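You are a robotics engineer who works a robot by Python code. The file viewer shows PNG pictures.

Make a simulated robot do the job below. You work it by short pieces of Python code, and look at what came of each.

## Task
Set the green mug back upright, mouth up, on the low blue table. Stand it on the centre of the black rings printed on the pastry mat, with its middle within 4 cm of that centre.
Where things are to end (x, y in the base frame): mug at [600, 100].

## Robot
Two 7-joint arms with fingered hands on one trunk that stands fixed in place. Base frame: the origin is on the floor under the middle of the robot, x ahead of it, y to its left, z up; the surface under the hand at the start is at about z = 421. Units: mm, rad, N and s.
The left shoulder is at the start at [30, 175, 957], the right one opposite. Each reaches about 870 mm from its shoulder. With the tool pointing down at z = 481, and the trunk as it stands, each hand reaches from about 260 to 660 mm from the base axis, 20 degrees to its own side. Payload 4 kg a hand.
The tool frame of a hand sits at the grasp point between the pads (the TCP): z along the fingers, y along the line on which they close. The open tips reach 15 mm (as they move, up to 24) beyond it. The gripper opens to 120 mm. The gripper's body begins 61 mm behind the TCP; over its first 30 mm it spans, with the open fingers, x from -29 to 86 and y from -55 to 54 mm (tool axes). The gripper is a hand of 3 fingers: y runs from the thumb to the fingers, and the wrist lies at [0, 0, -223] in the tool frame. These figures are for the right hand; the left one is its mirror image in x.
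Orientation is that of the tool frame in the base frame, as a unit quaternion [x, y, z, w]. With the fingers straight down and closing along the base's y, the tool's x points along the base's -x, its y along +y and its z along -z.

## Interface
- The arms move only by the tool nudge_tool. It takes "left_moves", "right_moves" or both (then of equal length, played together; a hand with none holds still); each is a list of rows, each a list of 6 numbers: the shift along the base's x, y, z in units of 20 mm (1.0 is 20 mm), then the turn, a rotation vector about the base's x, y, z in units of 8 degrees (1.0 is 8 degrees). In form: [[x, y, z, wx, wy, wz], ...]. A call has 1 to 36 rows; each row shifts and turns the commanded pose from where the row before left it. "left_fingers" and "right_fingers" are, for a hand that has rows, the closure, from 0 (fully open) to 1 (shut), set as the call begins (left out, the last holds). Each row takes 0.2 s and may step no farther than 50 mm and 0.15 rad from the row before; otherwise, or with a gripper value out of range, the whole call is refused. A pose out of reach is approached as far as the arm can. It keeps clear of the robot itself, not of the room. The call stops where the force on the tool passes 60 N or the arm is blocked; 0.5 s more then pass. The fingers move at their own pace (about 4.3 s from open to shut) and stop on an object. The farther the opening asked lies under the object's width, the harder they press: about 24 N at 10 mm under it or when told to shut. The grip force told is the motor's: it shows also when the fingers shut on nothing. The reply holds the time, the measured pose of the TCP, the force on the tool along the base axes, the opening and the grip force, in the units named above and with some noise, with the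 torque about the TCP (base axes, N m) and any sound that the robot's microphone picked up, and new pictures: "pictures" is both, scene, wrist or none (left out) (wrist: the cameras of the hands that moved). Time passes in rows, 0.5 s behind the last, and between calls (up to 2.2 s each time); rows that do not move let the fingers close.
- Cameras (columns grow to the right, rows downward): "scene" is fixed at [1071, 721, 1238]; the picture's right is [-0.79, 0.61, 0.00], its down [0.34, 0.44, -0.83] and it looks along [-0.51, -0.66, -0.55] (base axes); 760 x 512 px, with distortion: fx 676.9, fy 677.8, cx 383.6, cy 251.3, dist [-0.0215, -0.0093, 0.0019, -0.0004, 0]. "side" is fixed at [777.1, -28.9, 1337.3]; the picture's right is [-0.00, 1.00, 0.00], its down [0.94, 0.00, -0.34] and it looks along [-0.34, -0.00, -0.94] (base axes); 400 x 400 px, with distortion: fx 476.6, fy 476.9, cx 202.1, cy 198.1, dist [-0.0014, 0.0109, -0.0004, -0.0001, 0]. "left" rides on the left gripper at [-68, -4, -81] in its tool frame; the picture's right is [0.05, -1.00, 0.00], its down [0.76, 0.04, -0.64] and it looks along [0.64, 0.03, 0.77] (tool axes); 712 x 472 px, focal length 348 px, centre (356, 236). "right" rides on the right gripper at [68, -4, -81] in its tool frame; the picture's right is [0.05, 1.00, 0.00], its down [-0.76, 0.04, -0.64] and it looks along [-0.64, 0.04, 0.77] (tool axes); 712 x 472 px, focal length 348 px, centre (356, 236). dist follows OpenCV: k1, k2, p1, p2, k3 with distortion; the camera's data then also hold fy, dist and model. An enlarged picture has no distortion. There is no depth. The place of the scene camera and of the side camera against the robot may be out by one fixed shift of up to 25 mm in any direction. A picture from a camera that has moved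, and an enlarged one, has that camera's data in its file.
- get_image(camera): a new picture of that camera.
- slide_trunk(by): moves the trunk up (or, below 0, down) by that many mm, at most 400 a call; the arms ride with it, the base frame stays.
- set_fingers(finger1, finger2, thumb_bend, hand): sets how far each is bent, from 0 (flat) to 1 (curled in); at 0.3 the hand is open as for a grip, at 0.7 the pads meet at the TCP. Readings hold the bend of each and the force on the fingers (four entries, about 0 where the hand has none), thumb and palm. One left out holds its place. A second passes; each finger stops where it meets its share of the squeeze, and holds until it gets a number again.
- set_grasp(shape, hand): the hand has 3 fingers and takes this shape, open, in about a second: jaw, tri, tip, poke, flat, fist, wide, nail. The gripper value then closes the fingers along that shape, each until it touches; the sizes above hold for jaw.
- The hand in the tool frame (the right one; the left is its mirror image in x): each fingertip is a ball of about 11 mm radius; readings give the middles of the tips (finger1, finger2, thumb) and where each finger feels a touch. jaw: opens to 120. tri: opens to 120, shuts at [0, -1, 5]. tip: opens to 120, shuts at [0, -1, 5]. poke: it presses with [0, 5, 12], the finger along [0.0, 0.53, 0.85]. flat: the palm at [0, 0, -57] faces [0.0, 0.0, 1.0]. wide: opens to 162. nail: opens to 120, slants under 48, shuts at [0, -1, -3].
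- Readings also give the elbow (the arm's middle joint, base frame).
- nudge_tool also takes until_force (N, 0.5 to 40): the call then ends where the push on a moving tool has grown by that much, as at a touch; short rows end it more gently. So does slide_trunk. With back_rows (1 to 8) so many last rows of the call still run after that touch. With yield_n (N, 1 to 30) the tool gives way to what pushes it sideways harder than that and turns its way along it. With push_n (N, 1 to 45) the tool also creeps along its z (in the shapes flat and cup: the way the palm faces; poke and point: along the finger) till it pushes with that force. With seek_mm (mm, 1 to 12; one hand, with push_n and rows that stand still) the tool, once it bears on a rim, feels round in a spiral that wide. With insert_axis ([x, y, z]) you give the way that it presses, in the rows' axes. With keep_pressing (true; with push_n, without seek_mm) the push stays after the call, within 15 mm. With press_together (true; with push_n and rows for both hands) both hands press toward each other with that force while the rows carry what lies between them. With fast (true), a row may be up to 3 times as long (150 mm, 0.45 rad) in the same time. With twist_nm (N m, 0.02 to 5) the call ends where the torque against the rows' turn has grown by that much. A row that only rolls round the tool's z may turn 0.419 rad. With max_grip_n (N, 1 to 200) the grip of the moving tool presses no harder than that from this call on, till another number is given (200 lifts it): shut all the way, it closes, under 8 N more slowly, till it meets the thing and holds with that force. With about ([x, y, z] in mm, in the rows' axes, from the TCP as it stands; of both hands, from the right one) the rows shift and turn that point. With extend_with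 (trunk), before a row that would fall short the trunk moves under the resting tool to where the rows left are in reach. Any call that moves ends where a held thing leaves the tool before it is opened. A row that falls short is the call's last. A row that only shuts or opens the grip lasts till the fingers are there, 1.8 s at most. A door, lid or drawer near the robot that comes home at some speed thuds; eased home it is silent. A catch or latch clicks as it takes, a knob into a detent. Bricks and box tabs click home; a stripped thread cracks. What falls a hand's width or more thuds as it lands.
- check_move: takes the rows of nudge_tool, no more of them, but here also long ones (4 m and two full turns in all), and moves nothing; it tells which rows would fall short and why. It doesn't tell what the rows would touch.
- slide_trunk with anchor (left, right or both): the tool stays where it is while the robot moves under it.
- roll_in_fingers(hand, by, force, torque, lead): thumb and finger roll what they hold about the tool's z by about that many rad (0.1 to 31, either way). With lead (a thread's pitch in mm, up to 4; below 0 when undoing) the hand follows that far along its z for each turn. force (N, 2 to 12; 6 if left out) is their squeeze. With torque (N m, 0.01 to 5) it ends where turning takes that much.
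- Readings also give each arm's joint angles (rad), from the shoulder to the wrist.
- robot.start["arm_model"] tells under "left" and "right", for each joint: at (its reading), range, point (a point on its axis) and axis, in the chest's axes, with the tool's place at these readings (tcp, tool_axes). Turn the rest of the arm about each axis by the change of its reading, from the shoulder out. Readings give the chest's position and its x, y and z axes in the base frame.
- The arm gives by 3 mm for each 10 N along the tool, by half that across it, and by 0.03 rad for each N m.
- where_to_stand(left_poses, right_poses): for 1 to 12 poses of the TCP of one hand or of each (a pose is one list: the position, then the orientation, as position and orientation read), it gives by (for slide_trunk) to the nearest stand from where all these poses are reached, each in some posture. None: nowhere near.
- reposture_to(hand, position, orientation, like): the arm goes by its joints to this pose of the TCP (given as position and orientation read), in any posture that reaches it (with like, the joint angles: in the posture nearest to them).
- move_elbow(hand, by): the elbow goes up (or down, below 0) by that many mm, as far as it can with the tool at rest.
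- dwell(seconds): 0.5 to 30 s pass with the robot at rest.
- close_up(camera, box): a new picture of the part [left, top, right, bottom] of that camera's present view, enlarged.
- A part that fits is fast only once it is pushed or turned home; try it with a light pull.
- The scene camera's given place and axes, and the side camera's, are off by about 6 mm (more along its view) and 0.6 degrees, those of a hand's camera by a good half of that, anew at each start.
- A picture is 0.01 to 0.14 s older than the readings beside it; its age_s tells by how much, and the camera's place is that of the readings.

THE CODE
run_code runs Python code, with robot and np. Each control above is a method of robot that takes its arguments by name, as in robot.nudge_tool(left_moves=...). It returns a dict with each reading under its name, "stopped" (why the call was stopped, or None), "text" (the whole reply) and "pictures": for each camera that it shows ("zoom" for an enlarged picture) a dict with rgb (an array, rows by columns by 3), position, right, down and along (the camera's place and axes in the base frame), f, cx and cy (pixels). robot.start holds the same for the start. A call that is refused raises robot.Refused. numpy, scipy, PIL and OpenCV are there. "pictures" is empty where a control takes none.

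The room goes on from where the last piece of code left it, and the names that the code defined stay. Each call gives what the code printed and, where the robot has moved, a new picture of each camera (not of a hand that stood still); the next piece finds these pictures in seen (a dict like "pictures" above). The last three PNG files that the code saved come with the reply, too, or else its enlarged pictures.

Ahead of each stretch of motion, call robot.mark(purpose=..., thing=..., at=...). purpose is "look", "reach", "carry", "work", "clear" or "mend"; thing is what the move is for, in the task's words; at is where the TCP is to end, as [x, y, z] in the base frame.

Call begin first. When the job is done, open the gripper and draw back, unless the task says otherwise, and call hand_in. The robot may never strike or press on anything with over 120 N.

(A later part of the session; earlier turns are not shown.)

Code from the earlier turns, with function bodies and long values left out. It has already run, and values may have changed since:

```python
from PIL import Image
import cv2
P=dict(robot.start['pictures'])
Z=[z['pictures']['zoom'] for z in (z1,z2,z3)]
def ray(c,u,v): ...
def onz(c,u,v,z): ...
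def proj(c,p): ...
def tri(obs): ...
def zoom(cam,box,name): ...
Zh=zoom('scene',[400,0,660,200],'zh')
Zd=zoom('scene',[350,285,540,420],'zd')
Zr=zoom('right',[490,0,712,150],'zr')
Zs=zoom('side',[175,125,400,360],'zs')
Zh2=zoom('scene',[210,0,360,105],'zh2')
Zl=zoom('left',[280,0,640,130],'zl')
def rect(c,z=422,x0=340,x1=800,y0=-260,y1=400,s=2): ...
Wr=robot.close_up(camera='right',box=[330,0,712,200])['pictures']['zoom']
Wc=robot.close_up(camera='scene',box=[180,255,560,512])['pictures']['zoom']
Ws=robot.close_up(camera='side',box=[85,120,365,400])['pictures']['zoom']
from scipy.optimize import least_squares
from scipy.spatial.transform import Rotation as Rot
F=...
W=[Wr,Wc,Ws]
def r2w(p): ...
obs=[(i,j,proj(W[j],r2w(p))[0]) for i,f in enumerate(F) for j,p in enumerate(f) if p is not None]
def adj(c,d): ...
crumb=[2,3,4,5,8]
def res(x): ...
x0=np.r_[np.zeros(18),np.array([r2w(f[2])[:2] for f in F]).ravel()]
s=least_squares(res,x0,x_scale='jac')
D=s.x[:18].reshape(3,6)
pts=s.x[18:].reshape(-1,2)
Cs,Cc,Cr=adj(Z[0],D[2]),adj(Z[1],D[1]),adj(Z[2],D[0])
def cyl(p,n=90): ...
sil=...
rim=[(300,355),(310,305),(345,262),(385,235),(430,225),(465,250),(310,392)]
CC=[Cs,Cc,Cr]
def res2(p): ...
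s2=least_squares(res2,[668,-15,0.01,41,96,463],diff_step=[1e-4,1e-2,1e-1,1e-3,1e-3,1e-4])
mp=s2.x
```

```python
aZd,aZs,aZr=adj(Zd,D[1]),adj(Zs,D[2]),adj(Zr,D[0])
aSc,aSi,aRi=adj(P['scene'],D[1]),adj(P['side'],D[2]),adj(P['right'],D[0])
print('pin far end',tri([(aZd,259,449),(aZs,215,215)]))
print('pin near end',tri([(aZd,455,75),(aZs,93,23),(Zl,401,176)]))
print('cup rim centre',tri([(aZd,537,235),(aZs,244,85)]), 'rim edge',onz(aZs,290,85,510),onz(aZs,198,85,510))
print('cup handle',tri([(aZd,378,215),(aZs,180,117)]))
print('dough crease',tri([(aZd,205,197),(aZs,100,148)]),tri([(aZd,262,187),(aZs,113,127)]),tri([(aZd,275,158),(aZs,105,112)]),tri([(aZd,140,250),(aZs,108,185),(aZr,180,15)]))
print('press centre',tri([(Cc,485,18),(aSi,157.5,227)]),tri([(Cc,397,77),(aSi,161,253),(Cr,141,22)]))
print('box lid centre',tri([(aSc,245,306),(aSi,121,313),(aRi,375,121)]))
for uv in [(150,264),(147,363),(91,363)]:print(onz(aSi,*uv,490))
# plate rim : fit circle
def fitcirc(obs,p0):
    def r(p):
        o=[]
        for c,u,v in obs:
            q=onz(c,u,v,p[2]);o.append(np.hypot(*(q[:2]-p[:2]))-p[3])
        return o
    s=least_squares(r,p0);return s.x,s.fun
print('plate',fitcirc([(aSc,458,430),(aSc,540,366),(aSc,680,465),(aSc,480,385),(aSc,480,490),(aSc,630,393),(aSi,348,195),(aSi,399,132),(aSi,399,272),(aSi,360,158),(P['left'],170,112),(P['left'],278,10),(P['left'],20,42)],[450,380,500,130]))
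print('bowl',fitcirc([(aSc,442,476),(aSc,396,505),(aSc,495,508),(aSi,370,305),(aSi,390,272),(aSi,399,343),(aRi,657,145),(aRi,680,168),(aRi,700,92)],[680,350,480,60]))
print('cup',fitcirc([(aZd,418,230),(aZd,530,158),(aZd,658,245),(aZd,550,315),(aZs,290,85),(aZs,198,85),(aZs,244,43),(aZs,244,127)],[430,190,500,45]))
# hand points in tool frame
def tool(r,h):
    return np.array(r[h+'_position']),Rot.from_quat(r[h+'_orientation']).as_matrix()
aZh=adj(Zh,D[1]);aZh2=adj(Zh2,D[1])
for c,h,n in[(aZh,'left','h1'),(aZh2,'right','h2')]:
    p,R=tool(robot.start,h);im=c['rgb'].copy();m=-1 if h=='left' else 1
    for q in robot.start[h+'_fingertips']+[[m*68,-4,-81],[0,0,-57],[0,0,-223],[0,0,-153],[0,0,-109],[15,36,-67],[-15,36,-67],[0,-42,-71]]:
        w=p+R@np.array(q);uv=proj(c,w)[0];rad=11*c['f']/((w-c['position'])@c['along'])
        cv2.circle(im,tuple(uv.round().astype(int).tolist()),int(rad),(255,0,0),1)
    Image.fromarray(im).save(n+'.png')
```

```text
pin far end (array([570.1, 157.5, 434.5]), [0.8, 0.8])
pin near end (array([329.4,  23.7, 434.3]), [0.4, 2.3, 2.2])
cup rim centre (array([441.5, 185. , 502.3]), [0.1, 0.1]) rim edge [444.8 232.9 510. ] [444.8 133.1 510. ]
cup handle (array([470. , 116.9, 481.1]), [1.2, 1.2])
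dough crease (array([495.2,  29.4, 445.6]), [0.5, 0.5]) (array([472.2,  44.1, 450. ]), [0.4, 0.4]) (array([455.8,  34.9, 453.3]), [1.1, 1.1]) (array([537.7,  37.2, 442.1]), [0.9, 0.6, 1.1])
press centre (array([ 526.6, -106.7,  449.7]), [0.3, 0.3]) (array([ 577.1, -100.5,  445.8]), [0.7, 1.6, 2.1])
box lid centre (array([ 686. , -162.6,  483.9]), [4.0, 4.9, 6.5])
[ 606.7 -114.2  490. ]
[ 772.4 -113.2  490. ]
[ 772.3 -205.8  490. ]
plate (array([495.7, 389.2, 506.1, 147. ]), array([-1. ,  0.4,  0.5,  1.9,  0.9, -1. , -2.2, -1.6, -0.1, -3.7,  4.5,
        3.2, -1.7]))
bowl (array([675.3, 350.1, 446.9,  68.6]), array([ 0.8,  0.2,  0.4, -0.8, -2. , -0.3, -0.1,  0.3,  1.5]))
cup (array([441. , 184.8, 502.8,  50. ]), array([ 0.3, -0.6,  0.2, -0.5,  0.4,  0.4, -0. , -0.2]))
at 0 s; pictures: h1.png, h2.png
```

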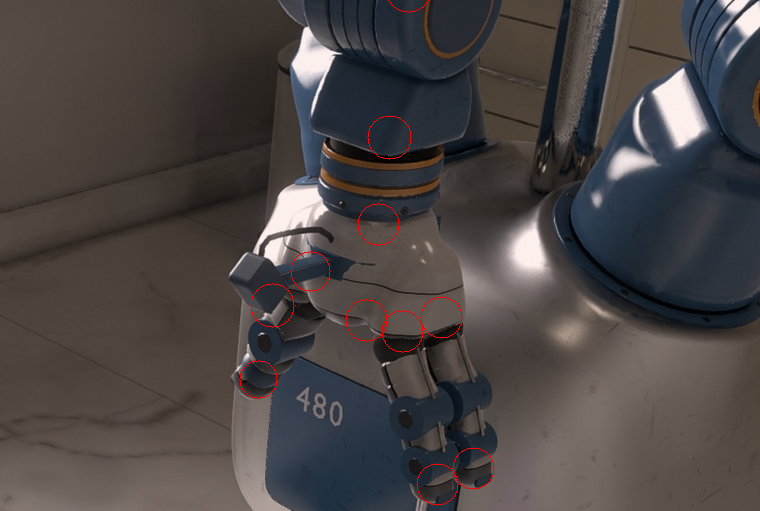

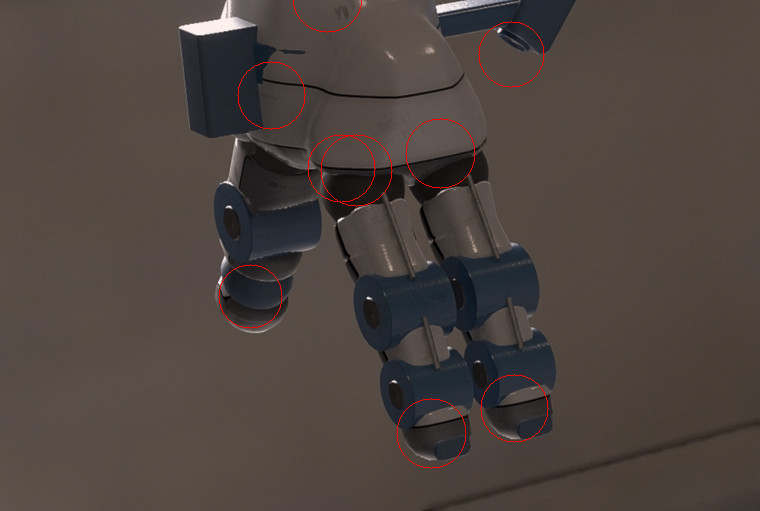

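```python
p,R=tool(robot.start,'right')
for uv in [(180,27),(192,130),(262,130),(256,22),(545,54),(572,2)]:
    o,d=ray(aZh2,*uv);ol=R.T@(o-p);dl=R.T@d;print(uv,ol+dl*(-ol[1]/dl[1]))
p,R=tool(robot.start,'left')
for uv in [(229,275),(243,253),(265,313),(288,290),(243,303)]:
    o,d=ray(aZh,*uv);ol=R.T@(o-p);dl=R.T@d;print(uv,ol+dl*((-4-ol[1])/dl[1]))
def Rgrasp(th,ph):
    th,ph=np.radians([th,ph])
    z=np.array([np.sin(ph)*np.cos(th),-np.sin(th),-np.cos(ph)*np.cos(th)]);y=np.array([np.cos(ph),0,np.sin(ph)])
    return np.stack([np.cross(y,z),y,z],1)
def rows_of(poses):
    return [list(map(float,np.r_[(b[0]-a[0])/20,np.degrees(Rot.from_matrix(b[1]@a[1].T).as_rotvec())/8])) for a,b in zip(poses[:-1],poses[1:])]
L0=tool(robot.start,'left')
S=np.array([29,175.7,937.8])
for th in(30,35):
  for ph in(14,17,20,23,26):
    R=Rgrasp(th,ph);c=np.array([668,-10,461.]);t=c-R[:,2]*16
    w=robot.where_to_stand(left_poses=[list(map(float,np.r_[t,Rot.from_matrix(R).as_quat()]))])
    print(th,ph,round(np.linalg.norm(t-223*R[:,2]-S),1),w['text'][:200])
R=Rgrasp(32,22);t=np.array([668,-10,461.])-R[:,2]*16
r=robot.check_move(left_moves=rows_of([L0,(t-R[:,2]*90,R),(t,R)]));print(r)
```

```text
(180, 27) [ -50.7    0.  -107.6]
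(192, 130) [-50.5  -0.  -77.2]
(262, 130) [-26.7   0.  -73.3]
(256, 22) [ -25.2    0.  -105.4]
(545, 54) [ 78.3   0.  -80.2]
(572, 2) [ 89.7   0.  -94.9]
(229, 275) [-100.4   -4.  -104.5]
(243, 253) [ -92.    -4.  -113.5]
(265, 313) [-72.9  -4.  -78.1]
(288, 290) [-57.8  -4.  -86.4]
(243, 303) [-89.1  -4.  -87.4]
30 14 653.7 by: None
30 17 645.6 by: None
30 20 637.9 by: None
30 23 630.7 by: None
30 26 624.1 by: None
35 14 659.3 by: None
35 17 651.7 by: None
35 20 644.5 by: None
35 23 637.8 by: None
35 26 631.6 by: None
{'stopped': None, 'text': 'every row is in reach\nleft fingertips at the last pose, as now bent (base frame): [[727.0, -18.0, 503.0], [733.0, 7.0, 488.0], [596.0, -4.0, 444.0]]', 'every row is in reach': '', 'left fingertips at the last pose, as now bent (base frame)': [[727.0, -18.0, 503.0], [733.0, 7.0, 488.0], [596.0, -4.0, 444.0]], 'pictures': {}}
at 0 s; pictures: scene, side
```

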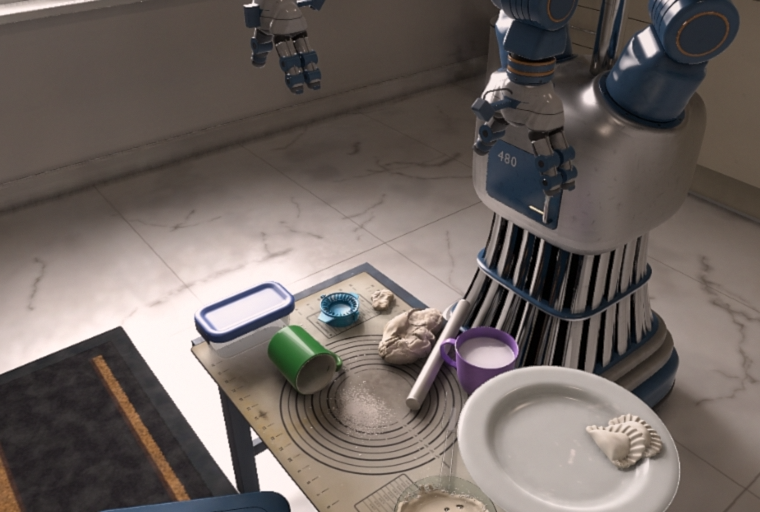

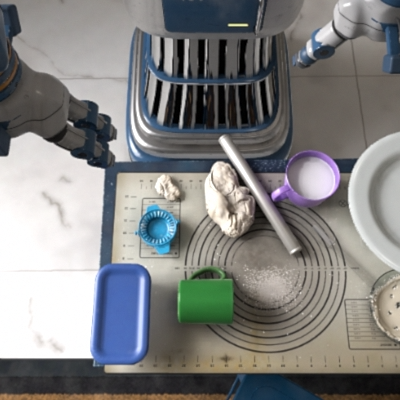

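```python
for th in(25,30,35,40):
  for ph in(11,14,17,20,23,26):
    R=Rgrasp(th,ph);c=np.array([668,-10,461.]);t=c-R[:,2]*16
    r=robot.check_move(left_moves=rows_of([L0,(t-R[:,2]*90,R),(t,R)]))
    print(th,ph,round(np.linalg.norm(t-223*R[:,2]-S),1),r['text'].split('left fingertips')[0].replace('\n',' | ')[:260])
```

```text
25 11 658.9 left hand would fall short: row 2 (row 2: the arm is stretched; short by 36.0 mm and 0.0 rad; no clear posture reaches the last pose from here; with extend_with the robot looks for a place from which the rows are in reach) | 
25 14 649.9 left hand would fall short: row 2 (row 2: the arm is stretched; short by 19.0 mm and 0.0 rad; no clear posture reaches the last pose from here; it does with the tool turned by [-0.052, -0.471, 0.209] rad about the base axes; with extend_with the robot looks fo
25 17 641.3 left hand would fall short: row 2 (row 2: the arm is stretched; short by 6.0 mm and 0.0 rad; no clear posture reaches the last pose from here; it does with the tool turned by [-0.07, -0.471, 0.209] rad about the base axes; with extend_with the robot looks for 
25 20 633.2 every row is in reach | 
25 23 625.7 every row is in reach | 
25 26 618.7 every row is in reach | 
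30 11 662.3 left hand would fall short: row 2 (row 2: the arm is stretched; short by 44.0 mm and 0.0 rad; no clear posture reaches the last pose from here; with extend_with the robot looks for a place from which the rows are in reach) | 
30 14 653.7 left hand would fall short: row 2 (row 2: the arm is stretched; short by 25.0 mm and 0.0 rad; no clear posture reaches the last pose from here; with extend_with the robot looks for a place from which the rows are in reach) | 
30 17 645.6 left hand would fall short: row 2 (row 2: the arm is stretched; short by 12.0 mm and 0.0 rad; no clear posture reaches the last pose from here; with extend_with the robot looks for a place from which the rows are in reach) | 
30 20 637.9 every row is in reach | 
30 23 630.7 every row is in reach | 
30 26 624.1 every row is in reach | 
35 11 667.3 left hand would fall short: row 2 (row 2: the arm is stretched; short by 57.0 mm and 0.0 rad; no clear posture reaches the last pose from here; with extend_with the robot looks for a place from which the rows are in reach) | 
35 14 659.3 left hand would fall short: row 2 (row 2: the arm is stretched; short by 37.0 mm and 0.0 rad; no clear posture reaches the last pose from here; with extend_with the robot looks for a place from which the rows are in reach) | 
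35 17 651.7 left hand would fall short: row 2 (row 2: the arm is stretched; short by 23.0 mm and 0.0 rad; no clear posture reaches the last pose from here; with extend_with the robot looks for a place from which the rows are in reach) | 
35 20 644.5 left hand would fall short: row 2 (row 2: the arm is stretched; short by 11.0 mm and 0.0 rad; no clear posture reaches the last pose from here; with extend_with the robot looks for a place from which the rows are in reach) | 
35 23 637.8 every row is in reach | 
35 26 631.6 every row is in reach | 
40 11 673.9 left hand would fall short: row 2 (row 2: the arm is stretched; short by 78.0 mm and 0.0 rad; no clear posture reaches the last pose from here; with extend_with the robot looks for a place from which the rows are in reach) | 
40 14 666.5 left hand would fall short: row 2 (row 2: the arm is stretched; short by 55.0 mm and 0.0 rad; no clear posture reaches the last pose from here; with extend_with the robot looks for a place from which the rows are in reach) | 
40 17 659.4 left hand would fall short: row 2 (row 2: the arm is stretched; short by 39.0 mm and 0.0 rad; no clear posture reaches the last pose from here; with extend_with the robot looks for a place from which the rows are in reach) | 
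40 20 652.8 left hand would fall short: row 2 (row 2: the arm is stretched; short by 27.0 mm and 0.0 rad; no clear posture reaches the last pose from here; with extend_with the robot looks for a place from which the rows are in reach) | 
40 23 646.6 left hand would fall short: row 2 (row 2: joint 2 at its end (1 is at the shoulder); short by 15.0 mm and 0.0 rad; no clear posture reaches the last pose from here; it does with the tool turned by [0.244, -0.279, 0.367] rad about the base axes; with extend_wit
40 26 640.9 left hand would fall short: row 2 (row 2: joint 2 at its end (1 is at the shoulder); short by 6.0 mm and 0.0 rad; no clear posture reaches the last pose from here; it does with the tool turned by [0.227, -0.279, 0.384] rad about the base axes; with extend_with
at 0 s; pictures: scene, side
```

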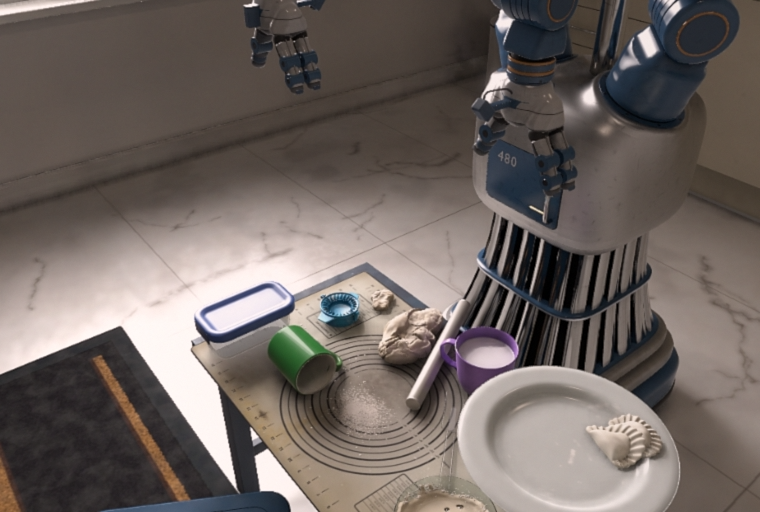

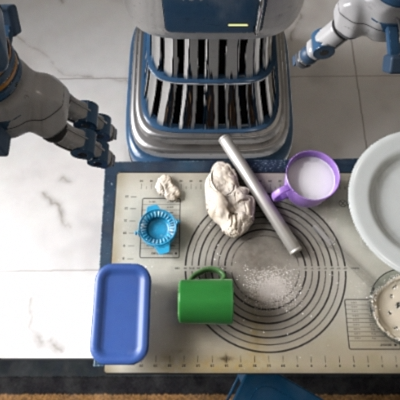

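```python
TZ=422.
def hand_spheres(op):
    Sx=[]
    def chain(base,pts,ytip,sgn):
        b=np.array(base,float);t=np.array(pts[-1][:2],float)-b;L=np.linalg.norm(t)
        a0=np.arctan2(t[0],t[1]);a1=np.arcsin((ytip-b[0])/L);d=a1-a0;o=[]
        for y,z,r in pts:
            v=np.array([y,z])-b;o.append((b[0]+v[0]*np.cos(d)+v[1]*np.sin(d),b[1]-v[0]*np.sin(d)+v[1]*np.cos(d),r))
        return o
    for x in(-15,15):
        for y,z,r in chain((36,-67),[(40,-58,14),(50,-43,14),(59,-28,16),(67,-8,14),(71,5,11)],op/2+11,1):Sx.append((x,y,z,r,'finger'))
    for y,z,r in chain((-42,-71),[(-40,-58,14),(-50,-42,14),(-60,-25,16),(-68,-7,12),(-72,3,11)],-op/2-11.5,-1):Sx.append((0,y,z,r,'thumb'))
    for y in(-25,0,25):Sx.append((0,y,-85,33,'palm'))
    Sx+=[(-78,-4,-93,19,'cam'),(-50,-4,-95,10,'cam'),(38,0,-83,17,'box'),(38,0,-100,17,'box'),(0,0,-125,34,'wr'),(0,0,-170,48,'wr'),(0,0,-223,60,'wr')]
    return np.array([s[:4] for s in Sx],float),[s[4] for s in Sx]
def dseg(p,a,b):
    a=np.array(a,float);b=np.array(b,float);t=np.clip((p-a)@(b-a)/((b-a)@(b-a)),0,1);return np.linalg.norm(p-a-np.outer(t,b-a),axis=1)
def dcyl(p,x,y,r,top):
    dr=np.hypot(p[:,0]-x,p[:,1]-y)-r;dz=p[:,2]-top
    return np.hypot(np.maximum(dr,0),np.maximum(dz,0))+np.minimum(np.maximum(dr,dz),0)
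def dbox(p,lo,hi):
    q=np.maximum(np.array(lo)-p,p-np.array(hi));return np.linalg.norm(np.maximum(q,0),axis=1)+np.minimum(q.max(1),0)
OB={'table':lambda p:p[:,2]-TZ,'pin':lambda p:dseg(p,(568,156,435),(329,24,435))-14,
'dough':lambda p:np.minimum(np.minimum(dcyl(p,485,33,52,460),dcyl(p,516,40,27,452)),dcyl(p,425,18,36,460)),
'cup':lambda p:np.minimum(dcyl(p,441,185,51,504),dcyl(p,464,126,18,495)),'plate':lambda p:dcyl(p,496,389,149,510),'bowl':lambda p:dcyl(p,675,350,70,470),
'box':lambda p:dbox(p,(600,-210,400),(776,-110,495)),'press':lambda p:dcyl(p,527,-107,52,455),'spatula':lambda p:dseg(p,(510,190,422),(635,300,422))-12}
hpath=np.array([(39,-46),(50,-41),(62,-29),(69,-15),(71,-4),(69,7),(62,15),(52,18),(39,14)],float)
hpath=np.array([np.interp(np.linspace(0,8,33),range(9),hpath[:,k]) for k in(0,1)]).T
MC=np.array([668,-15,461.]);ha=np.radians(26.5)
HW=np.stack([668-hpath[:,0]*np.cos(ha),hpath[:,1],461-hpath[:,0]*np.sin(ha)],1)
b,m=cyl([668,-15,0,39,93.5,461],24)
MUG=np.r_[np.c_[np.r_[b,m,(b+m)/2,.8*b+.2*m],np.zeros(96)],np.c_[HW,np.full(33,6)]]
def clear(t,R,op,names=OB):
    s,n=hand_spheres(op);w=t+s[:,:3]@R.T;o={}
    for k in names:
        d=OB[k](w)-s[:,3];o[k]=(round(d.min()),n[d.argmin()])
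    return o
def hclear(t,R,op):
    s,n=hand_spheres(op);w=t+s[:,:3]@R.T
    return round((np.linalg.norm(w[:,None]-HW[None],axis=2).min(1)-s[:,3]-6).min(),1)
for th,ph,dz,cy in[(30,19.5,16,-7),(30,20,15,-7),(28,19,15,-6),(28,18.5,16,-6),(26,18,15,-5),(26,19,14,-5)]:
    R=Rgrasp(th,ph);c=np.array([668,cy,461.]);t=c-R[:,2]*dz
    print(th,ph,dz,cy,'reach',round(np.linalg.norm(t-223*R[:,2]-S),1),'handle',[hclear(t,R,op) for op in(120,105,95,85,78)])
Rg=Rgrasp(28,19);cg=np.array([668,-5,461.]);tg=cg-Rg[:,2]*15
print(clear(tg,Rg,120))
for yaw in range(-170,-40,10):
    Q=(Rot.from_euler('z',yaw,degrees=True)*Rot.from_euler('x',90,degrees=True)).as_matrix()
    cp=np.array([602,97,TZ+56.7]);Rp=Q@Rg;tp=cp-Rp[:,2]*15
    mw=cp+(MUG[:,:3]-cg)@Q.T
    a=clear(tp,Rp,78);b_=clear(tp,Rp,110)
    print(yaw,round(np.linalg.norm(tp-223*Rp[:,2]-S)),{k:min(a[k],b_[k]) for k in a if min(a[k],b_[k])[0]<45},'mug',{k:round((OB[k](mw)-MUG[:,3]).min()) for k in('pin','dough')})
```

```text
30 19.5 16 -7 reach 638.9 handle [np.float64(2.7), np.float64(1.5), np.float64(2.7), np.float64(5.4), np.float64(6.3)]
30 20 15 -7 reach 638.3 handle [np.float64(1.3), np.float64(0.1), np.float64(1.6), np.float64(4.5), np.float64(6.1)]
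28 19 15 -6 reach 638.6 handle [np.float64(2.7), np.float64(1.3), np.float64(2.6), np.float64(5.2), np.float64(5.9)]
28 18.5 16 -6 reach 639.2 handle [np.float64(4.2), np.float64(2.7), np.float64(3.7), np.float64(6.1), np.float64(6.2)]
26 18 15 -5 reach 639.3 handle [np.float64(4.1), np.float64(2.5), np.float64(3.5), np.float64(5.9), np.float64(5.7)]
26 19 14 -5 reach 637.4 handle [np.float64(2.0), np.float64(0.6), np.float64(1.9), np.float64(4.6), np.float64(5.2)]
{'table': (15, 'thumb'), 'pin': (112, 'palm'), 'dough': (49, 'thumb'), 'cup': (128, 'palm'), 'plate': (153, 'wr'), 'bowl': (195, 'box'), 'box': (86, 'finger'), 'press': (65, 'thumb'), 'spatula': (170, 'palm')}
-170 710 {'table': (20, 'cam'), 'pin': (13, 'finger'), 'dough': (41, 'finger'), 'plate': (18, 'wr'), 'bowl': (43, 'cam'), 'spatula': (32, 'cam')} mug {'pin': 16, 'dough': 38}
-160 680 {'table': (20, 'cam'), 'pin': (15, 'finger'), 'dough': (30, 'finger'), 'cup': (43, 'finger'), 'plate': (10, 'wr'), 'spatula': (19, 'cam')} mug {'pin': 16, 'dough': 37}
-150 649 {'table': (20, 'cam'), 'pin': (19, 'finger'), 'dough': (20, 'finger'), 'cup': (39, 'palm'), 'plate': (8, 'wr'), 'spatula': (12, 'cam')} mug {'pin': 16, 'dough': 37}
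-140 618 {'table': (20, 'cam'), 'pin': (23, 'finger'), 'dough': (12, 'finger'), 'cup': (27, 'palm'), 'plate': (8, 'wr'), 'spatula': (8, 'cam')} mug {'pin': 16, 'dough': 38}
-130 589 {'table': (20, 'cam'), 'pin': (26, 'finger'), 'dough': (7, 'finger'), 'cup': (18, 'palm'), 'plate': (8, 'wr'), 'spatula': (8, 'cam')} mug {'pin': 16, 'dough': 37}
-120 562 {'table': (20, 'cam'), 'pin': (32, 'finger'), 'dough': (6, 'finger'), 'cup': (9, 'cam'), 'plate': (11, 'wr'), 'spatula': (8, 'cam')} mug {'pin': 16, 'dough': 37}
-110 540 {'table': (20, 'cam'), 'pin': (28, 'cam'), 'dough': (6, 'finger'), 'cup': (-9, 'cam'), 'plate': (21, 'wr'), 'spatula': (9, 'cam')} mug {'pin': 16, 'dough': 38}
-100 522 {'table': (20, 'cam'), 'pin': (19, 'cam'), 'dough': (8, 'finger'), 'cup': (-18, 'cam'), 'plate': (38, 'wr'), 'spatula': (20, 'cam')} mug {'pin': 16, 'dough': 37}
-90 511 {'table': (20, 'cam'), 'pin': (8, 'cam'), 'dough': (11, 'finger'), 'cup': (-14, 'cam'), 'spatula': (37, 'cam')} mug {'pin': 16, 'dough': 37}
-80 506 {'table': (20, 'cam'), 'pin': (-3, 'cam'), 'dough': (13, 'finger'), 'cup': (-28, 'cam')} mug {'pin': 16, 'dough': 38}
-70 509 {'table': (20, 'cam'), 'pin': (-7, 'cam'), 'dough': (-4, 'cam'), 'cup': (-9, 'cam')} mug {'pin': 16, 'dough': 37}
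-60 519 {'table': (20, 'cam'), 'pin': (2, 'cam'), 'dough': (-18, 'cam'), 'cup': (12, 'palm')} mug {'pin': 13, 'dough': 37}
-50 535 {'table': (20, 'cam'), 'pin': (20, 'cam'), 'dough': (-18, 'cam'), 'cup': (19, 'palm')} mug {'pin': 5, 'dough': 38}
at 0 s; pictures: none, as the robot has not moved
```

```python
from scipy.spatial.transform import Slerp
def ease(u,a=0.25):
    u=np.clip(u,0,1);v=1/(1-a)
    return np.where(u<a,v*u*u/(2*a),np.where(u>1-a,1-v*(1-u)**2/(2*a),v*(u-a/2)))
def bez(Ps,s):
    Ps=[np.array(p,float) for p in Ps]
    while len(Ps)>1:Ps=[(1-s)*a+s*b for a,b in zip(Ps[:-1],Ps[1:])]
    return Ps[0]
def rint(A,B,s):
    return Rot.from_rotvec(Rot.from_matrix(B@A.T).as_rotvec()*float(s)).as_matrix()@A
Rg=Rgrasp(31,19.5);cg=np.array([668,-5,461.]);DZ=16;tg=cg-Rg[:,2]*DZ
pre=tg-Rg[:,2]*55
N=18
reach=[(bez([L0[0],pre-Rg[:,2]*130,pre],float(ease(i/N))),rint(L0[1],Rg,ease(i/(N-1)))) for i in range(N+1)]
Q=(Rot.from_euler('z',-136,degrees=True)*Rot.from_euler('x',90,degrees=True)).as_matrix();Rp=Q@Rg
cp=np.array([605,98,TZ+56.7])
def carry_path(c0,R0,c1,R1,cl,N=32):
    out=[]
    for i in range(N+1):
        u=i/N;c=bez([c0,c0+[-8,5,130],c1+[10,-25,75],c1],float(ease(u,0.15)));R=rint(R0,R1,ease((u-0.12)/0.85,0.22))
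        out.append((c-R@cl,R))
    return out
cl=np.array([0,0,DZ])
carry=carry_path(cg,Rg,cp+[0,0,45],Rp,cl)
MT=(MUG[:,:3]-tg)@Rg
def report(path,op,held=None):
    o={}
    for i,(t,R) in enumerate(path):
        for k,v in clear(t,R,op).items():o[k]=min(o.get(k,(999,)),v+(i,))
        if held is not None:
            w=t+held@R.T
            for k in OB:
                if k!='table':o['m_'+k]=min(o.get('m_'+k,(999,)),(round((OB[k](w)-MUG[:,3]).min()),i))
    return {k:v for k,v in o.items() if v[0]<60}
print('reach',np.linalg.norm(tg-223*Rg[:,2]-S),report(reach,120));print('carry',report(carry,78,MT))
print('mug low',[round(((t+MT@R.T)[:,2]-MUG[:,3]).min()-TZ) for t,R in carry])
print('wrist',[round(np.linalg.norm(t-223*R[:,2]-S)) for t,R in carry])
tp=cp-Rp@cl
print('place',report([(tp,Rp)],78,MT),report([(tp,Rp)],105))
allp=reach[::3]+[(tg,Rg)]+carry[2::2]+[(tp,Rp),(tp-Rp[:,2]*60+[0,0,40],Rp)]
print(robot.check_move(left_moves=rows_of(allp))['text'])
for pth in(reach,carry):
    r=np.array(rows_of(pth));print(np.linalg.norm(r[:,:3],axis=1).max()*20,np.linalg.norm(r[:,3:],axis=1).max()*8)
Zp=zoom('scene',[420,340,700,512],'zp');Zq=zoom('scene',[420,380,490,500],'zq');Zt=zoom('side',[300,120,400,300],'zt')
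```

```text
reach 639.8429323670323 {'table': (59, 'thumb', 18), 'dough': (44, 'thumb', 17)}
carry {'table': (17, 'thumb', 0), 'dough': (53, 'finger', 32), 'cup': (39, 'cam', 26), 'plate': (9, 'cam', 32), 'm_pin': (30, 32), 'm_dough': (43, 31), 'm_box': (48, 0), 'm_press': (57, 4)}
mug low [0, 1, 6, 13, 23, 34, 45, 53, 59, 64, 68, 71, 74, 77, 79, 80, 82, 83, 83, 82, 80, 78, 76, 73, 70, 67, 64, 60, 55, 51, 48, 46, 45]
wrist [640, 639, 637, 633, 628, 622, 614, 606, 598, 589, 580, 571, 563, 556, 550, 544, 540, 537, 535, 534, 535, 536, 539, 543, 548, 554, 560, 566, 571, 576, 579, 581, 581]
place {'table': (27, 'cam', 0), 'pin': (26, 'finger', 0), 'dough': (26, 'finger', 0), 'cup': (29, 'palm', 0), 'plate': (9, 'cam', 0), 'spatula': (15, 'cam', 0), 'm_pin': (16, 0), 'm_dough': (40, 0)} {'table': (27, 'cam', 0), 'pin': (26, 'finger', 0), 'dough': (15, 'finger', 0), 'cup': (29, 'palm', 0), 'plate': (9, 'cam', 0), 'spatula': (15, 'cam', 0)}
left hand would fall short: row 24 (row 24: joint 2, 7 at its end (1 is at the shoulder); short by 32.0 mm and 0.0 rad; another posture of the arm reaches the last pose; with extend_with the robot looks for a place from which the rows are in reach)
left fingertips at the last pose, as now bent (base frame): [[511.0, 130.0, 542.0], [518.0, 116.0, 568.0], [644.0, 183.0, 556.0]]
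37.53498092656583 7.877574580874356
11.622517336847093 7.036177388903764
at 0 s; pictures: scene, side, zp.png, zq.png, zt.png
```

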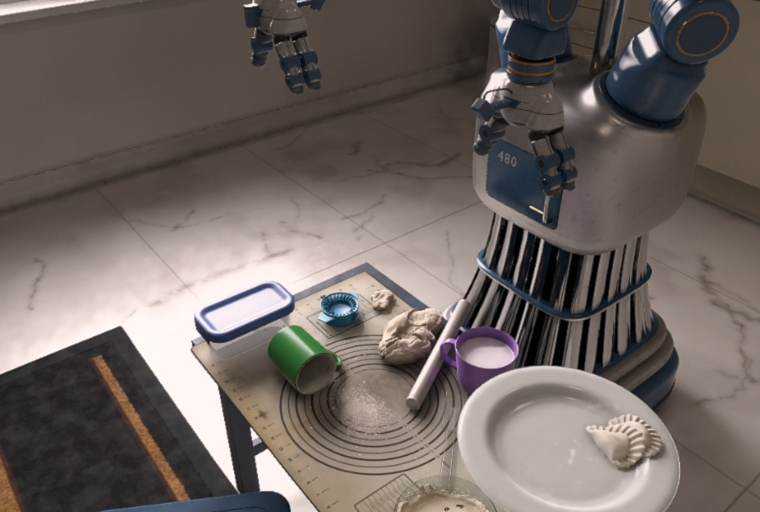

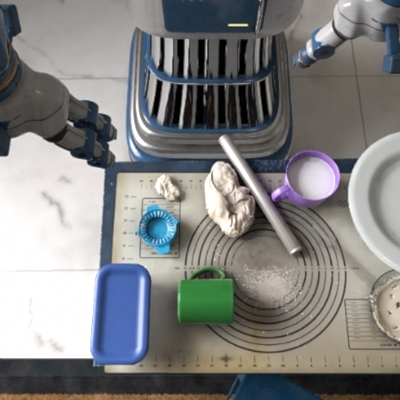

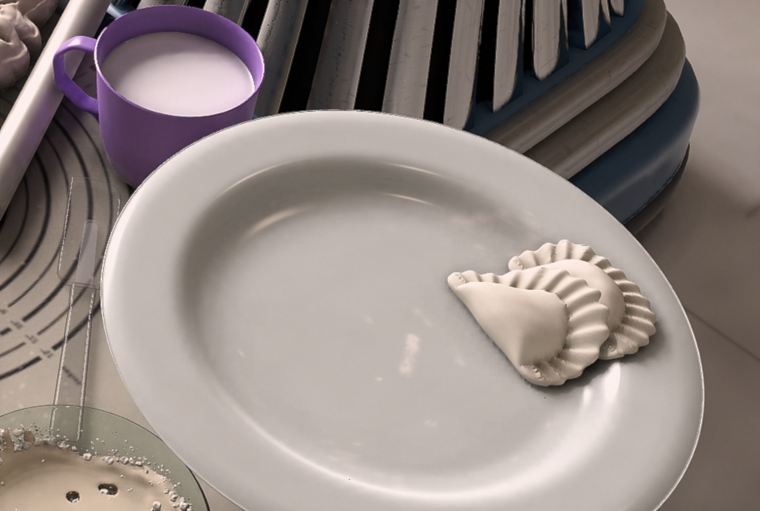

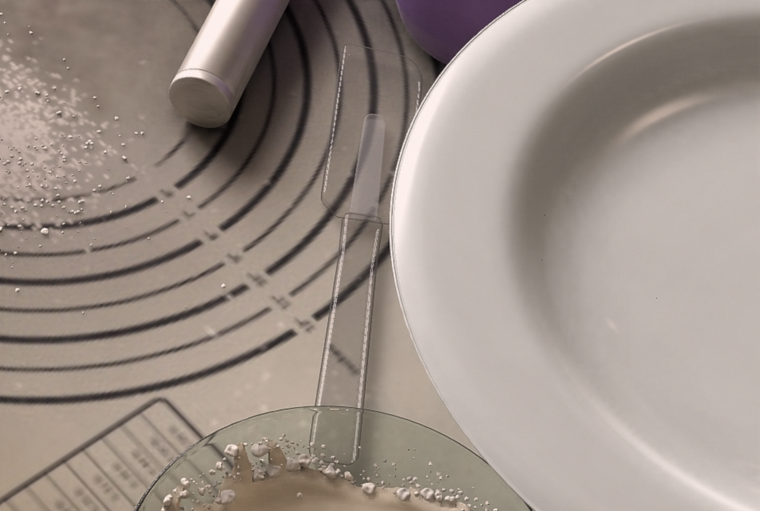

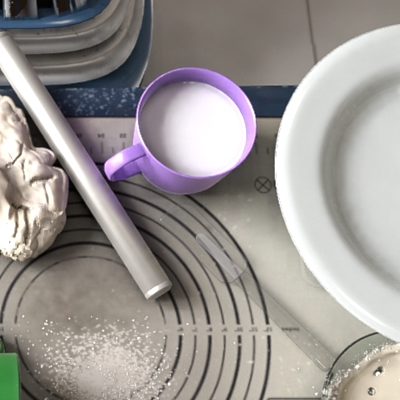

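```python
AM=robot.start['arm_model']
def rod(a,t):
    K=np.array([[0,-a[2],a[1]],[a[2],0,-a[0]],[-a[1],a[0],0]]);return np.eye(3)+np.sin(t)*K+(1-np.cos(t))*K@K
def fk(h,q,chest=np.array([0,0,938.5])):
    M=AM[h];R=np.eye(3);t=np.zeros(3);pts=[]
    for i in range(7):
        a=np.array(M['axis'][i]);a=a/np.linalg.norm(a);p=np.array(M['point'][i]);pts.append(R@p+t+chest)
        Ri=rod(a,q[i]-M['at'][i]);t=R@(p-Ri@p)+t;R=R@Ri
    return R@np.array(M['tcp'])+t+chest,R@np.array(M['tool_axes']).T,np.array(pts)
def ik(h,t,R,q0,q3,**kw):
    def f(x):
        q=np.r_[x[:2],q3,x[2:]];p,Rr,_=fk(h,q,**kw);return np.r_[(p-t)/200,Rot.from_matrix(Rr@R.T).as_rotvec()]
    s=least_squares(f,np.r_[q0[:2],q0[3:]],method='lm');return np.r_[s.x[:2],q3,s.x[2:]],np.linalg.norm(s.fun)*200
np.set_printoptions(precision=2,suppress=True,linewidth=160)
print(fk('left',AM['left']['at'],np.array([0,0,956.5]))[0])
q=np.array(AM['left']['at'])
for t,R in reach+[(tg,Rg)]:q,e=ik('left',t,R,q,-0.4)
qg=q
for q3 in(-1.5,-1,-.5,0,.5):print('grasp',ik('left',tg,Rg,qg,q3))
for t,R in carry:q,e=ik('left',t,R,q,-0.4)
qp=q
for yaw in(-140,-130,-120,-100,-80,-60,-40,-30,-20):
    Q=(Rot.from_euler('z',yaw,degrees=True)*Rot.from_euler('x',90,degrees=True)).as_matrix();R=Q@Rg;t=cp-R@cl
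    for q3 in(-1.2,-.8,-.4,0,.4):
        q,e=ik('left',t,R,qp,q3);print(yaw,q,round(e,1),fk('left',q)[2][3].round())
    qp=q
```

```text
[408.9 180.4 815.1]
grasp (array([-0.16,  2.03, -1.5 ,  0.45,  2.09,  0.95, -0.67]), np.float64(5.550454788538028e-13))
grasp (array([-0.13,  1.93, -1.  ,  0.45,  1.6 ,  0.83, -0.71]), np.float64(2.6048426370957787e-13))
grasp (array([-0.04,  1.85, -0.5 ,  0.45,  1.04,  0.71, -0.67]), np.float64(3.7103499210967756e-13))
grasp (array([ 0.08,  1.82,  0.  ,  0.45,  0.4 ,  0.63, -0.52]), np.float64(2.1711121249717776e-13))
grasp (array([ 0.19,  1.85,  0.5 ,  0.45, -0.3 ,  0.62, -0.31]), np.float64(3.237166415607214e-13))
-140 [ 0.01  1.93 -1.2   0.81  2.24  1.43 -3.95] 0.0 [337. 166. 806.]
-140 [ 0.11  1.78 -0.8   0.81  1.83  1.26 -4.04] 0.0 [345. 200. 830.]
-140 [ 0.25  1.68 -0.4   0.81  1.42  1.08 -4.05] 0.0 [343. 240. 840.]
-140 [ 0.42  1.65  0.    0.81  0.97  0.91 -3.97] 0.0 [330. 279. 835.]
-140 [ 0.58  1.68  0.4   0.81  0.43  0.79 -3.79] 0.0 [310. 309. 815.]
-130 [-0.13  1.94 -1.2   1.06  2.44  1.43 -3.98] 0.0 [337. 124. 816.]
-130 [ 0.01  1.74 -0.8   1.06  2.06  1.22 -4.15] 0.0 [353. 174. 854.]
-130 [ 0.2   1.61 -0.4   1.06  1.68  0.99 -4.23] 0.0 [352. 234. 869.]
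-130 [ 0.42  1.56  0.    1.06  1.27  0.75 -4.2 ] 0.0 [334. 290. 861.]
-130 [ 0.64  1.61  0.4   1.06  0.7   0.54 -3.98] 0.0 [305. 334. 833.]
-120 [-0.25  1.98 -1.2   1.25  2.65  1.41 -3.95] 0.0 [329.  85. 818.]
-120 [-0.09  1.73 -0.8   1.25  2.29  1.2  -4.21] 0.0 [355. 147. 867.]
-120 [ 0.15  1.57 -0.4   1.25  1.97  0.95 -4.39] 0.0 [357. 222. 887.]
-120 [ 0.4   1.52  0.    1.25  1.66  0.67 -4.48] 0.0 [337. 292. 877.]
-120 [ 0.66  1.57  0.4   1.25  1.21  0.39 -4.41] 0.0 [301. 346. 842.]
-100 [-0.51  2.11 -1.2   1.48  3.06  1.26 -3.76] 0.0 [289.  11. 805.]
-100 [-0.28  1.77 -0.8   1.48  2.77  1.16 -4.21] 0.0 [346.  84. 877.]
-100 [ 0.01  1.56 -0.4   1.48  2.55  0.98 -4.6 ] 0.0 [362. 182. 904.]
-100 [ 0.33  1.5   0.    1.48  2.43  0.76 -4.97] 0.0 [346. 274. 890.]
-100 [ 0.65  1.56  0.4   1.48  2.42  0.53 -5.41] 0.0 [303. 344. 845.]
-80 [-0.8   2.26 -1.2   1.56  3.37  0.9  -3.49] 0.0 [227. -46. 784.]
-80 [-0.5   1.85 -0.8   1.56  3.24  0.99 -4.12] 0.0 [316.  15. 874.]
-80 [-0.16  1.61 -0.4   1.56  3.11  1.01 -4.65] 0.0 [359. 122. 907.]
-80 [ 0.2   1.54  0.    1.56  2.99  0.97 -5.12] 0.0 [357. 228. 892.]
-80 [ 0.56  1.61  0.4   1.56  2.91  0.9  -5.6 ] 0.0 [318. 312. 838.]
-60 [-2.11  3.34 -1.2   1.51  2.52  0.68 -1.03] 0.0 [ 99. 112. 617.]
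-60 [-0.69  1.92 -0.8   1.51  3.76  0.69 -4.17] 0.0 [281. -35. 869.]
-60 [-0.34  1.69 -0.4   1.51  3.67  0.93 -4.68] 0.0 [342.  61. 905.]
-60 [ 0.02  1.61  0.    1.51  3.49  1.1  -5.1 ] 0.0 [361. 165. 890.]
-60 [ 0.38  1.69  0.4   1.51  3.26  1.2  -5.53] 0.0 [338. 253. 834.]
-40 [-0.98  2.27 -1.2   1.3   2.65 -0.12 -2.29] 0.0 [195. -76. 791.]
-40 [-0.75  1.96 -0.8   1.3   4.66  0.49 -4.78] 0.0 [266. -49. 861.]
-40 [-0.45  1.77 -0.4   1.3   4.3   0.84 -4.92] 0.0 [324.  22. 891.]
-40 [-0.14  1.7   0.    1.3   3.99  1.14 -5.14] 0.0 [352. 107. 879.]
-40 [ 0.18  1.77  0.4   1.3   3.65  1.35 -5.42] 0.0 [347. 183. 832.]
-30 [-2.62  3.62 -1.2   1.14  5.42 -1.3  -3.26] 0.0 [189. 125. 649.]
-30 [-0.72  1.98 -0.8   1.14  5.16  0.56 -5.2 ] 0.0 [269. -43. 852.]
-30 [-0.47  1.82 -0.4   1.14  4.63  0.87 -5.11] 0.0 [317.  14. 876.]
-30 [-0.19  1.76  0.    1.14  4.23  1.15 -5.21] 0.0 [344.  84. 867.]
-30 [ 0.08  1.82  0.4   1.14  3.84  1.39 -5.4 ] 0.0 [344. 148. 828.]
-20 [-0.78  2.2  -1.2   0.92  6.2   0.65 -5.79] 0.0 [239. -47. 801.]
-20 [-0.65  2.01 -0.8   0.92  5.48  0.75 -5.46] 0.0 [276. -27. 836.]
-20 [-0.45  1.89 -0.4   0.92  4.92  0.96 -5.32] 0.0 [311.  15. 853.]
-20 [-0.23  1.85  0.    0.92  4.47  1.19 -5.32] 0.0 [332.  65. 846.]
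-20 [-0.01  1.89  0.4   0.92  4.04  1.4  -5.43] 0.0 [335. 112. 817.]
at 0 s; pictures: none, as the robot has not moved
```

```python
aZp,aZt=adj(Zp,D[1]),adj(Zt,D[2])
pl=fitcirc([(aZt,*uv) for uv in[(275,172),(300,83),(350,41),(395,24),(289,240),(329,297),(380,334)]]+[(aZp,*uv) for uv in[(101,295),(135,190),(200,138),(335,110),(480,135),(600,204),(689,330),(704,410),(131,410),(208,490)]],[496,389,506,147]);print(pl)
aZq=adj(Zq,D[1]);print('spatula',tri([(aZq,373,116),(aZt,200,236)]),tri([(aZq,364,217),(aZt,238,275),(aZr,594,92)]))
px,py,pz,pr=pl[0]
OB['plate']=lambda p:dcyl(p,px,py,pr+1,pz+3)
def hs2(op,_h=hand_spheres):
    s,n=_h(op);s[-1,3]=52;return s,n
if hand_spheres.__name__!='hs2':hand_spheres=hs2
def Ryaw(yaw):return (Rot.from_euler('z',yaw,degrees=True)*Rot.from_euler('x',90,degrees=True)).as_matrix()
for off in[(0,0),(5,-5),(7,-9),(10,-10)]:
  for yaw in(-136,-132,-128,-124,-120,-25,-20,-15):
    R=Ryaw(yaw)@Rg;c=np.array([600+off[0],100+off[1],TZ+56.7]);t=c-R@cl
    r=report([(t,R)],98,MT);print(off,yaw,round(np.linalg.norm(t-223*R[:,2]-S)),{k:v[:-1] for k,v in r.items() if v[0]<26})
q0=np.array(AM['left']['at'])
for q3 in(-0.5,):
    qpre,e=ik('left',pre,Rg,np.array([-0.1,1.65,q3,0.8,-2.1,-0.75,2.4]),q3);print(qpre,e)
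    for u in np.linspace(0,1,11):
        t,R,pp=fk('left',q0+(qpre-q0)*u);print(t.round(),R[:,2],min(clear(t,R,120).values()))
Rp=Ryaw(-128)@Rg;cp=np.array([606,92,TZ+56.7]);carry=carry_path(cg,Rg,cp+[0,0,45],Rp,cl)
for q3 in(-0.8,-0.4,0):
    q=qpre
    for i,(t,R) in enumerate(carry):
        q,e=ik('left',t,R,q,q3)
        if i%4==0:print(i,q)
```

```text
(array([498.29, 390.16, 508.65, 147.38]), array([-1.01, -0.23, -0.78,  0.84,  1.39,  0.99, -0.92, -1.99, -0.69,  0.1 , -0.4 ,  1.47,  0.95, -1.68, -0.14,  1.69,  0.42]))
spatula (array([519.43, 198.14, 428.1 ]), [0.2, 0.2]) (array([554.22, 230.09, 426.21]), [0.6, 1.1, 0.8])
(0, 0) -136 601 {'pin': (25, 'finger'), 'dough': (16, 'finger'), 'cup': (24, 'palm'), 'plate': (7, 'cam'), 'spatula': (15, 'cam'), 'm_pin': (12,)}
(0, 0) -132 590 {'dough': (14, 'finger'), 'cup': (21, 'palm'), 'plate': (8, 'cam'), 'spatula': (15, 'cam'), 'm_pin': (12,)}
(0, 0) -128 579 {'dough': (12, 'finger'), 'cup': (18, 'palm'), 'plate': (11, 'cam'), 'spatula': (15, 'cam'), 'm_pin': (12,)}
(0, 0) -124 568 {'dough': (11, 'finger'), 'cup': (16, 'palm'), 'plate': (15, 'cam'), 'spatula': (15, 'cam'), 'm_pin': (12,)}
(0, 0) -120 558 {'dough': (11, 'finger'), 'cup': (8, 'cam'), 'plate': (18, 'wr'), 'spatula': (15, 'cam'), 'm_pin': (12,)}
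(0, 0) -25 587 {'pin': (24, 'thumb'), 'dough': (-11, 'cam'), 'm_pin': (-4,)}
(0, 0) -20 601 {'pin': (25, 'thumb'), 'dough': (-11, 'cam'), 'm_pin': (-3,)}
(0, 0) -15 616 {'pin': (25, 'thumb'), 'dough': (-11, 'cam'), 'm_pin': (-2,)}
(5, -5) -136 604 {'dough': (16, 'finger'), 'plate': (13, 'cam'), 'spatula': (16, 'cam'), 'm_pin': (19,)}
(5, -5) -132 593 {'dough': (15, 'finger'), 'plate': (14, 'cam'), 'spatula': (15, 'cam'), 'm_pin': (19,)}
(5, -5) -128 582 {'dough': (13, 'finger'), 'cup': (24, 'palm'), 'plate': (16, 'wr'), 'spatula': (15, 'cam'), 'm_pin': (19,)}
(5, -5) -124 571 {'dough': (13, 'finger'), 'cup': (20, 'cam'), 'plate': (18, 'wr'), 'spatula': (15, 'cam'), 'm_pin': (19,)}
(5, -5) -120 561 {'dough': (12, 'finger'), 'cup': (12, 'cam'), 'plate': (20, 'wr'), 'spatula': (15, 'cam'), 'm_pin': (19,)}
(5, -5) -25 593 {'dough': (-11, 'cam'), 'm_pin': (1,)}
(5, -5) -20 607 {'dough': (-11, 'cam'), 'm_pin': (2,)}
(5, -5) -15 622 {'dough': (-7, 'cam'), 'press': (25, 'cam'), 'm_pin': (3,)}
(7, -9) -136 605 {'dough': (15, 'finger'), 'plate': (16, 'wr'), 'spatula': (16, 'cam'), 'm_pin': (23,)}
(7, -9) -132 594 {'dough': (14, 'finger'), 'plate': (16, 'wr'), 'spatula': (16, 'cam'), 'm_pin': (23,)}
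(7, -9) -128 583 {'dough': (13, 'finger'), 'plate': (17, 'wr'), 'spatula': (16, 'cam'), 'm_pin': (24,)}
(7, -9) -124 572 {'dough': (13, 'finger'), 'cup': (21, 'cam'), 'plate': (19, 'wr'), 'spatula': (15, 'cam'), 'm_pin': (24,)}
(7, -9) -120 562 {'dough': (12, 'finger'), 'cup': (13, 'cam'), 'plate': (21, 'wr'), 'spatula': (15, 'cam'), 'm_pin': (23,)}
(7, -9) -25 596 {'dough': (-11, 'cam'), 'm_pin': (4,)}
(7, -9) -20 610 {'dough': (-11, 'cam'), 'm_pin': (5,)}
(7, -9) -15 625 {'dough': (-3, 'cam'), 'press': (21, 'cam'), 'm_pin': (6,)}
(10, -10) -136 608 {'dough': (17, 'finger'), 'plate': (16, 'wr'), 'spatula': (17, 'cam')}
(10, -10) -132 596 {'dough': (16, 'finger'), 'plate': (17, 'wr'), 'spatula': (16, 'cam')}
(10, -10) -128 585 {'dough': (15, 'finger'), 'plate': (18, 'wr'), 'spatula': (16, 'cam')}
(10, -10) -124 574 {'dough': (14, 'finger'), 'cup': (24, 'cam'), 'plate': (19, 'wr'), 'spatula': (16, 'cam')}
(10, -10) -120 564 {'dough': (14, 'finger'), 'cup': (16, 'cam'), 'plate': (22, 'wr'), 'spatula': (16, 'cam')}
(10, -10) -25 598 {'dough': (-11, 'cam'), 'm_pin': (6,)}
(10, -10) -20 613 {'dough': (-10, 'cam'), 'm_pin': (7,)}
(10, -10) -15 628 {'dough': (-1, 'cam'), 'press': (20, 'cam'), 'm_pin': (8,)}
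[-0.13  1.59 -0.5   0.92 -1.87 -0.67  2.15] 1.5936501963755865e-13
[409. 180. 797.] [ 0.  0. -1.] (270, 'finger')
[476. 208. 788.] [ 0.16  0.14 -0.98] (259, 'thumb')
[542. 223. 782.] [ 0.32  0.23 -0.92] (246, 'thumb')
[602. 222. 773.] [ 0.46  0.25 -0.85] (238, 'thumb')
[653. 208. 758.] [ 0.58  0.2  -0.79] (232, 'thumb')
[692. 183. 735.] [ 0.66  0.1  -0.75] (229, 'thumb')
[715. 150. 703.] [ 0.68 -0.03 -0.73] (226, 'thumb')
[722. 115. 663.] [ 0.66 -0.17 -0.73] (189, 'thumb')
[713.  81. 617.] [ 0.58 -0.31 -0.75] (146, 'thumb')
[687.  53. 568.] [ 0.45 -0.43 -0.78] (102, 'thumb')
[648.  32. 518.] [ 0.29 -0.52 -0.81] (44, 'thumb')
0 [-0.1   1.89 -0.8   0.45 -1.75 -0.78  2.43]
4 [-0.18  1.79 -0.8   0.67 -1.65 -0.79  2.31]
8 [-0.31  1.64 -0.8   0.99 -1.51 -0.79  1.94]
12 [-0.38  1.53 -0.8   1.25 -1.28 -0.79  1.25]
16 [-0.39  1.48 -0.8   1.41 -1.08 -0.87  0.54]
20 [-0.34  1.48 -0.8   1.48 -0.98 -1.01 -0.07]
24 [-0.24  1.52 -0.8   1.44 -0.98 -1.15 -0.58]
28 [-0.14  1.58 -0.8   1.33 -1.04 -1.23 -0.96]
32 [-0.1   1.62 -0.8   1.27 -1.05 -1.25 -1.04]
0 [-0.02  1.84 -0.4   0.45 -2.22 -0.69  2.49]
4 [-0.07  1.71 -0.4   0.67 -2.12 -0.65  2.38]
8 [-0.14  1.52 -0.4   0.99 -1.94 -0.58  2.  ]
12 [-0.17  1.39 -0.4   1.25 -1.6  -0.52  1.19]
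16 [-0.15  1.32 -0.4   1.41 -1.29 -0.58  0.37]
20 [-0.09  1.31 -0.4   1.48 -1.19 -0.72 -0.26]
24 [ 0.01  1.35 -0.4   1.44 -1.24 -0.86 -0.75]
28 [ 0.09  1.43 -0.4   1.33 -1.35 -0.95 -1.08]
32 [ 0.13  1.46 -0.4   1.27 -1.38 -0.97 -1.15]
0 [ 0.08  1.82  0.    0.45 -2.74 -0.63  2.62]
4 [ 0.07  1.69  0.    0.67 -2.7  -0.55  2.57]
8 [ 0.05  1.48  0.    0.99 -2.57 -0.41  2.28]
12 [ 0.07  1.34  0.    1.25 -2.1  -0.27  1.37]
16 [ 0.11  1.27  0.    1.41 -1.5  -0.31  0.26]
20 [ 0.19  1.25  0.    1.48 -1.36 -0.44 -0.42]
24 [ 0.28  1.29  0.    1.44 -1.48 -0.58 -0.84]
28 [ 0.35  1.37  0.    1.33 -1.67 -0.67 -1.1 ]
32 [ 0.38  1.41  0.    1.27 -1.73 -0.7  -1.15]
at 0 s; pictures: none, as the robot has not moved
```

```python
fl=lambda a:[float(x) for x in a]
pre=tg-Rg[:,2]*80
qpre,e=ik('left',pre,Rg,qpre,-0.6);print(qpre)
robot.mark(purpose='reach',thing='green mug',at=fl(tg))
r=robot.slide_trunk(by=-18);print(r['stopped'],r['chest position'],r['trunk travel left (down, up)'])
r=robot.reposture_to(hand='left',position=fl(pre),orientation=fl(Rot.from_matrix(Rg).as_quat()),like=fl(qpre))
print(r['text']);print(pre,Rot.from_matrix(Rg).as_quat())
```

```text
[-0.19  1.53 -0.6   1.05 -1.73 -0.73  2.06]
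None [0.2, -0.3, 938.4] [0.0, 540.0]
t: 3.7
left_position: [640.6, 45.1, 537.1]
left_orientation: [0.705, 0.639, -0.07, 0.3]
left_contact_force: [-0.8, 0.6, 0.0]
left_moment: [0.0, 0.01, -0.03]
left_opening: 119.9
left_finger_force: 0.0
left_shape: jaw
left_bend: [0.3, 0.3, 0.3]
left_finger forces: [0.0, 0.0, 0.1, 0.0, 0.0, 0.0]
left_fingertips: [[-14.8, 71.4, 5.0], [14.9, 70.5, 5.8], [-0.7, -71.6, 2.4]]
left_joint angles: [-0.197, 1.532, -0.62, 1.054, -1.71, -0.74, 2.053]
left_elbow: [361.4, 128.1, 938.2]
right_position: [561.0, -194.7, 857.7]
right_orientation: [0.0, 1.0, 0.0, 0.0]
right_contact_force: [0.1, -0.4, 0.2]
right_moment: [0.01, -0.01, -0.03]
right_opening: 119.9
right_finger_force: 0.0
right_shape: jaw
right_bend: [0.3, 0.3, 0.3]
right_finger forces: [0.0, 0.0, 0.0, 0.0, 0.0, 0.0]
right_fingertips: [[15.3, 70.2, 4.7], [-15.0, 69.7, 6.2], [0.6, -72.2, 2.5]]
right_joint angles: [-0.009, 0.679, 0.08, 1.321, -0.429, 1.203, -1.33]
right_elbow: [266.5, -249.9, 1161.9]
trunk travel left (down, up): [0.0, 540.0]
chest position: [1.6, -0.4, 938.1]
chest axes: [[1.0, 0.0003, -0.0005], [-0.0003, 1.0, 0.0], [0.0005, 0.0, 1.0]]
[640.53  44.44 538.57] [ 0.7   0.64 -0.07  0.3 ]
at 4 s; pictures: scene, right, left, side
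```

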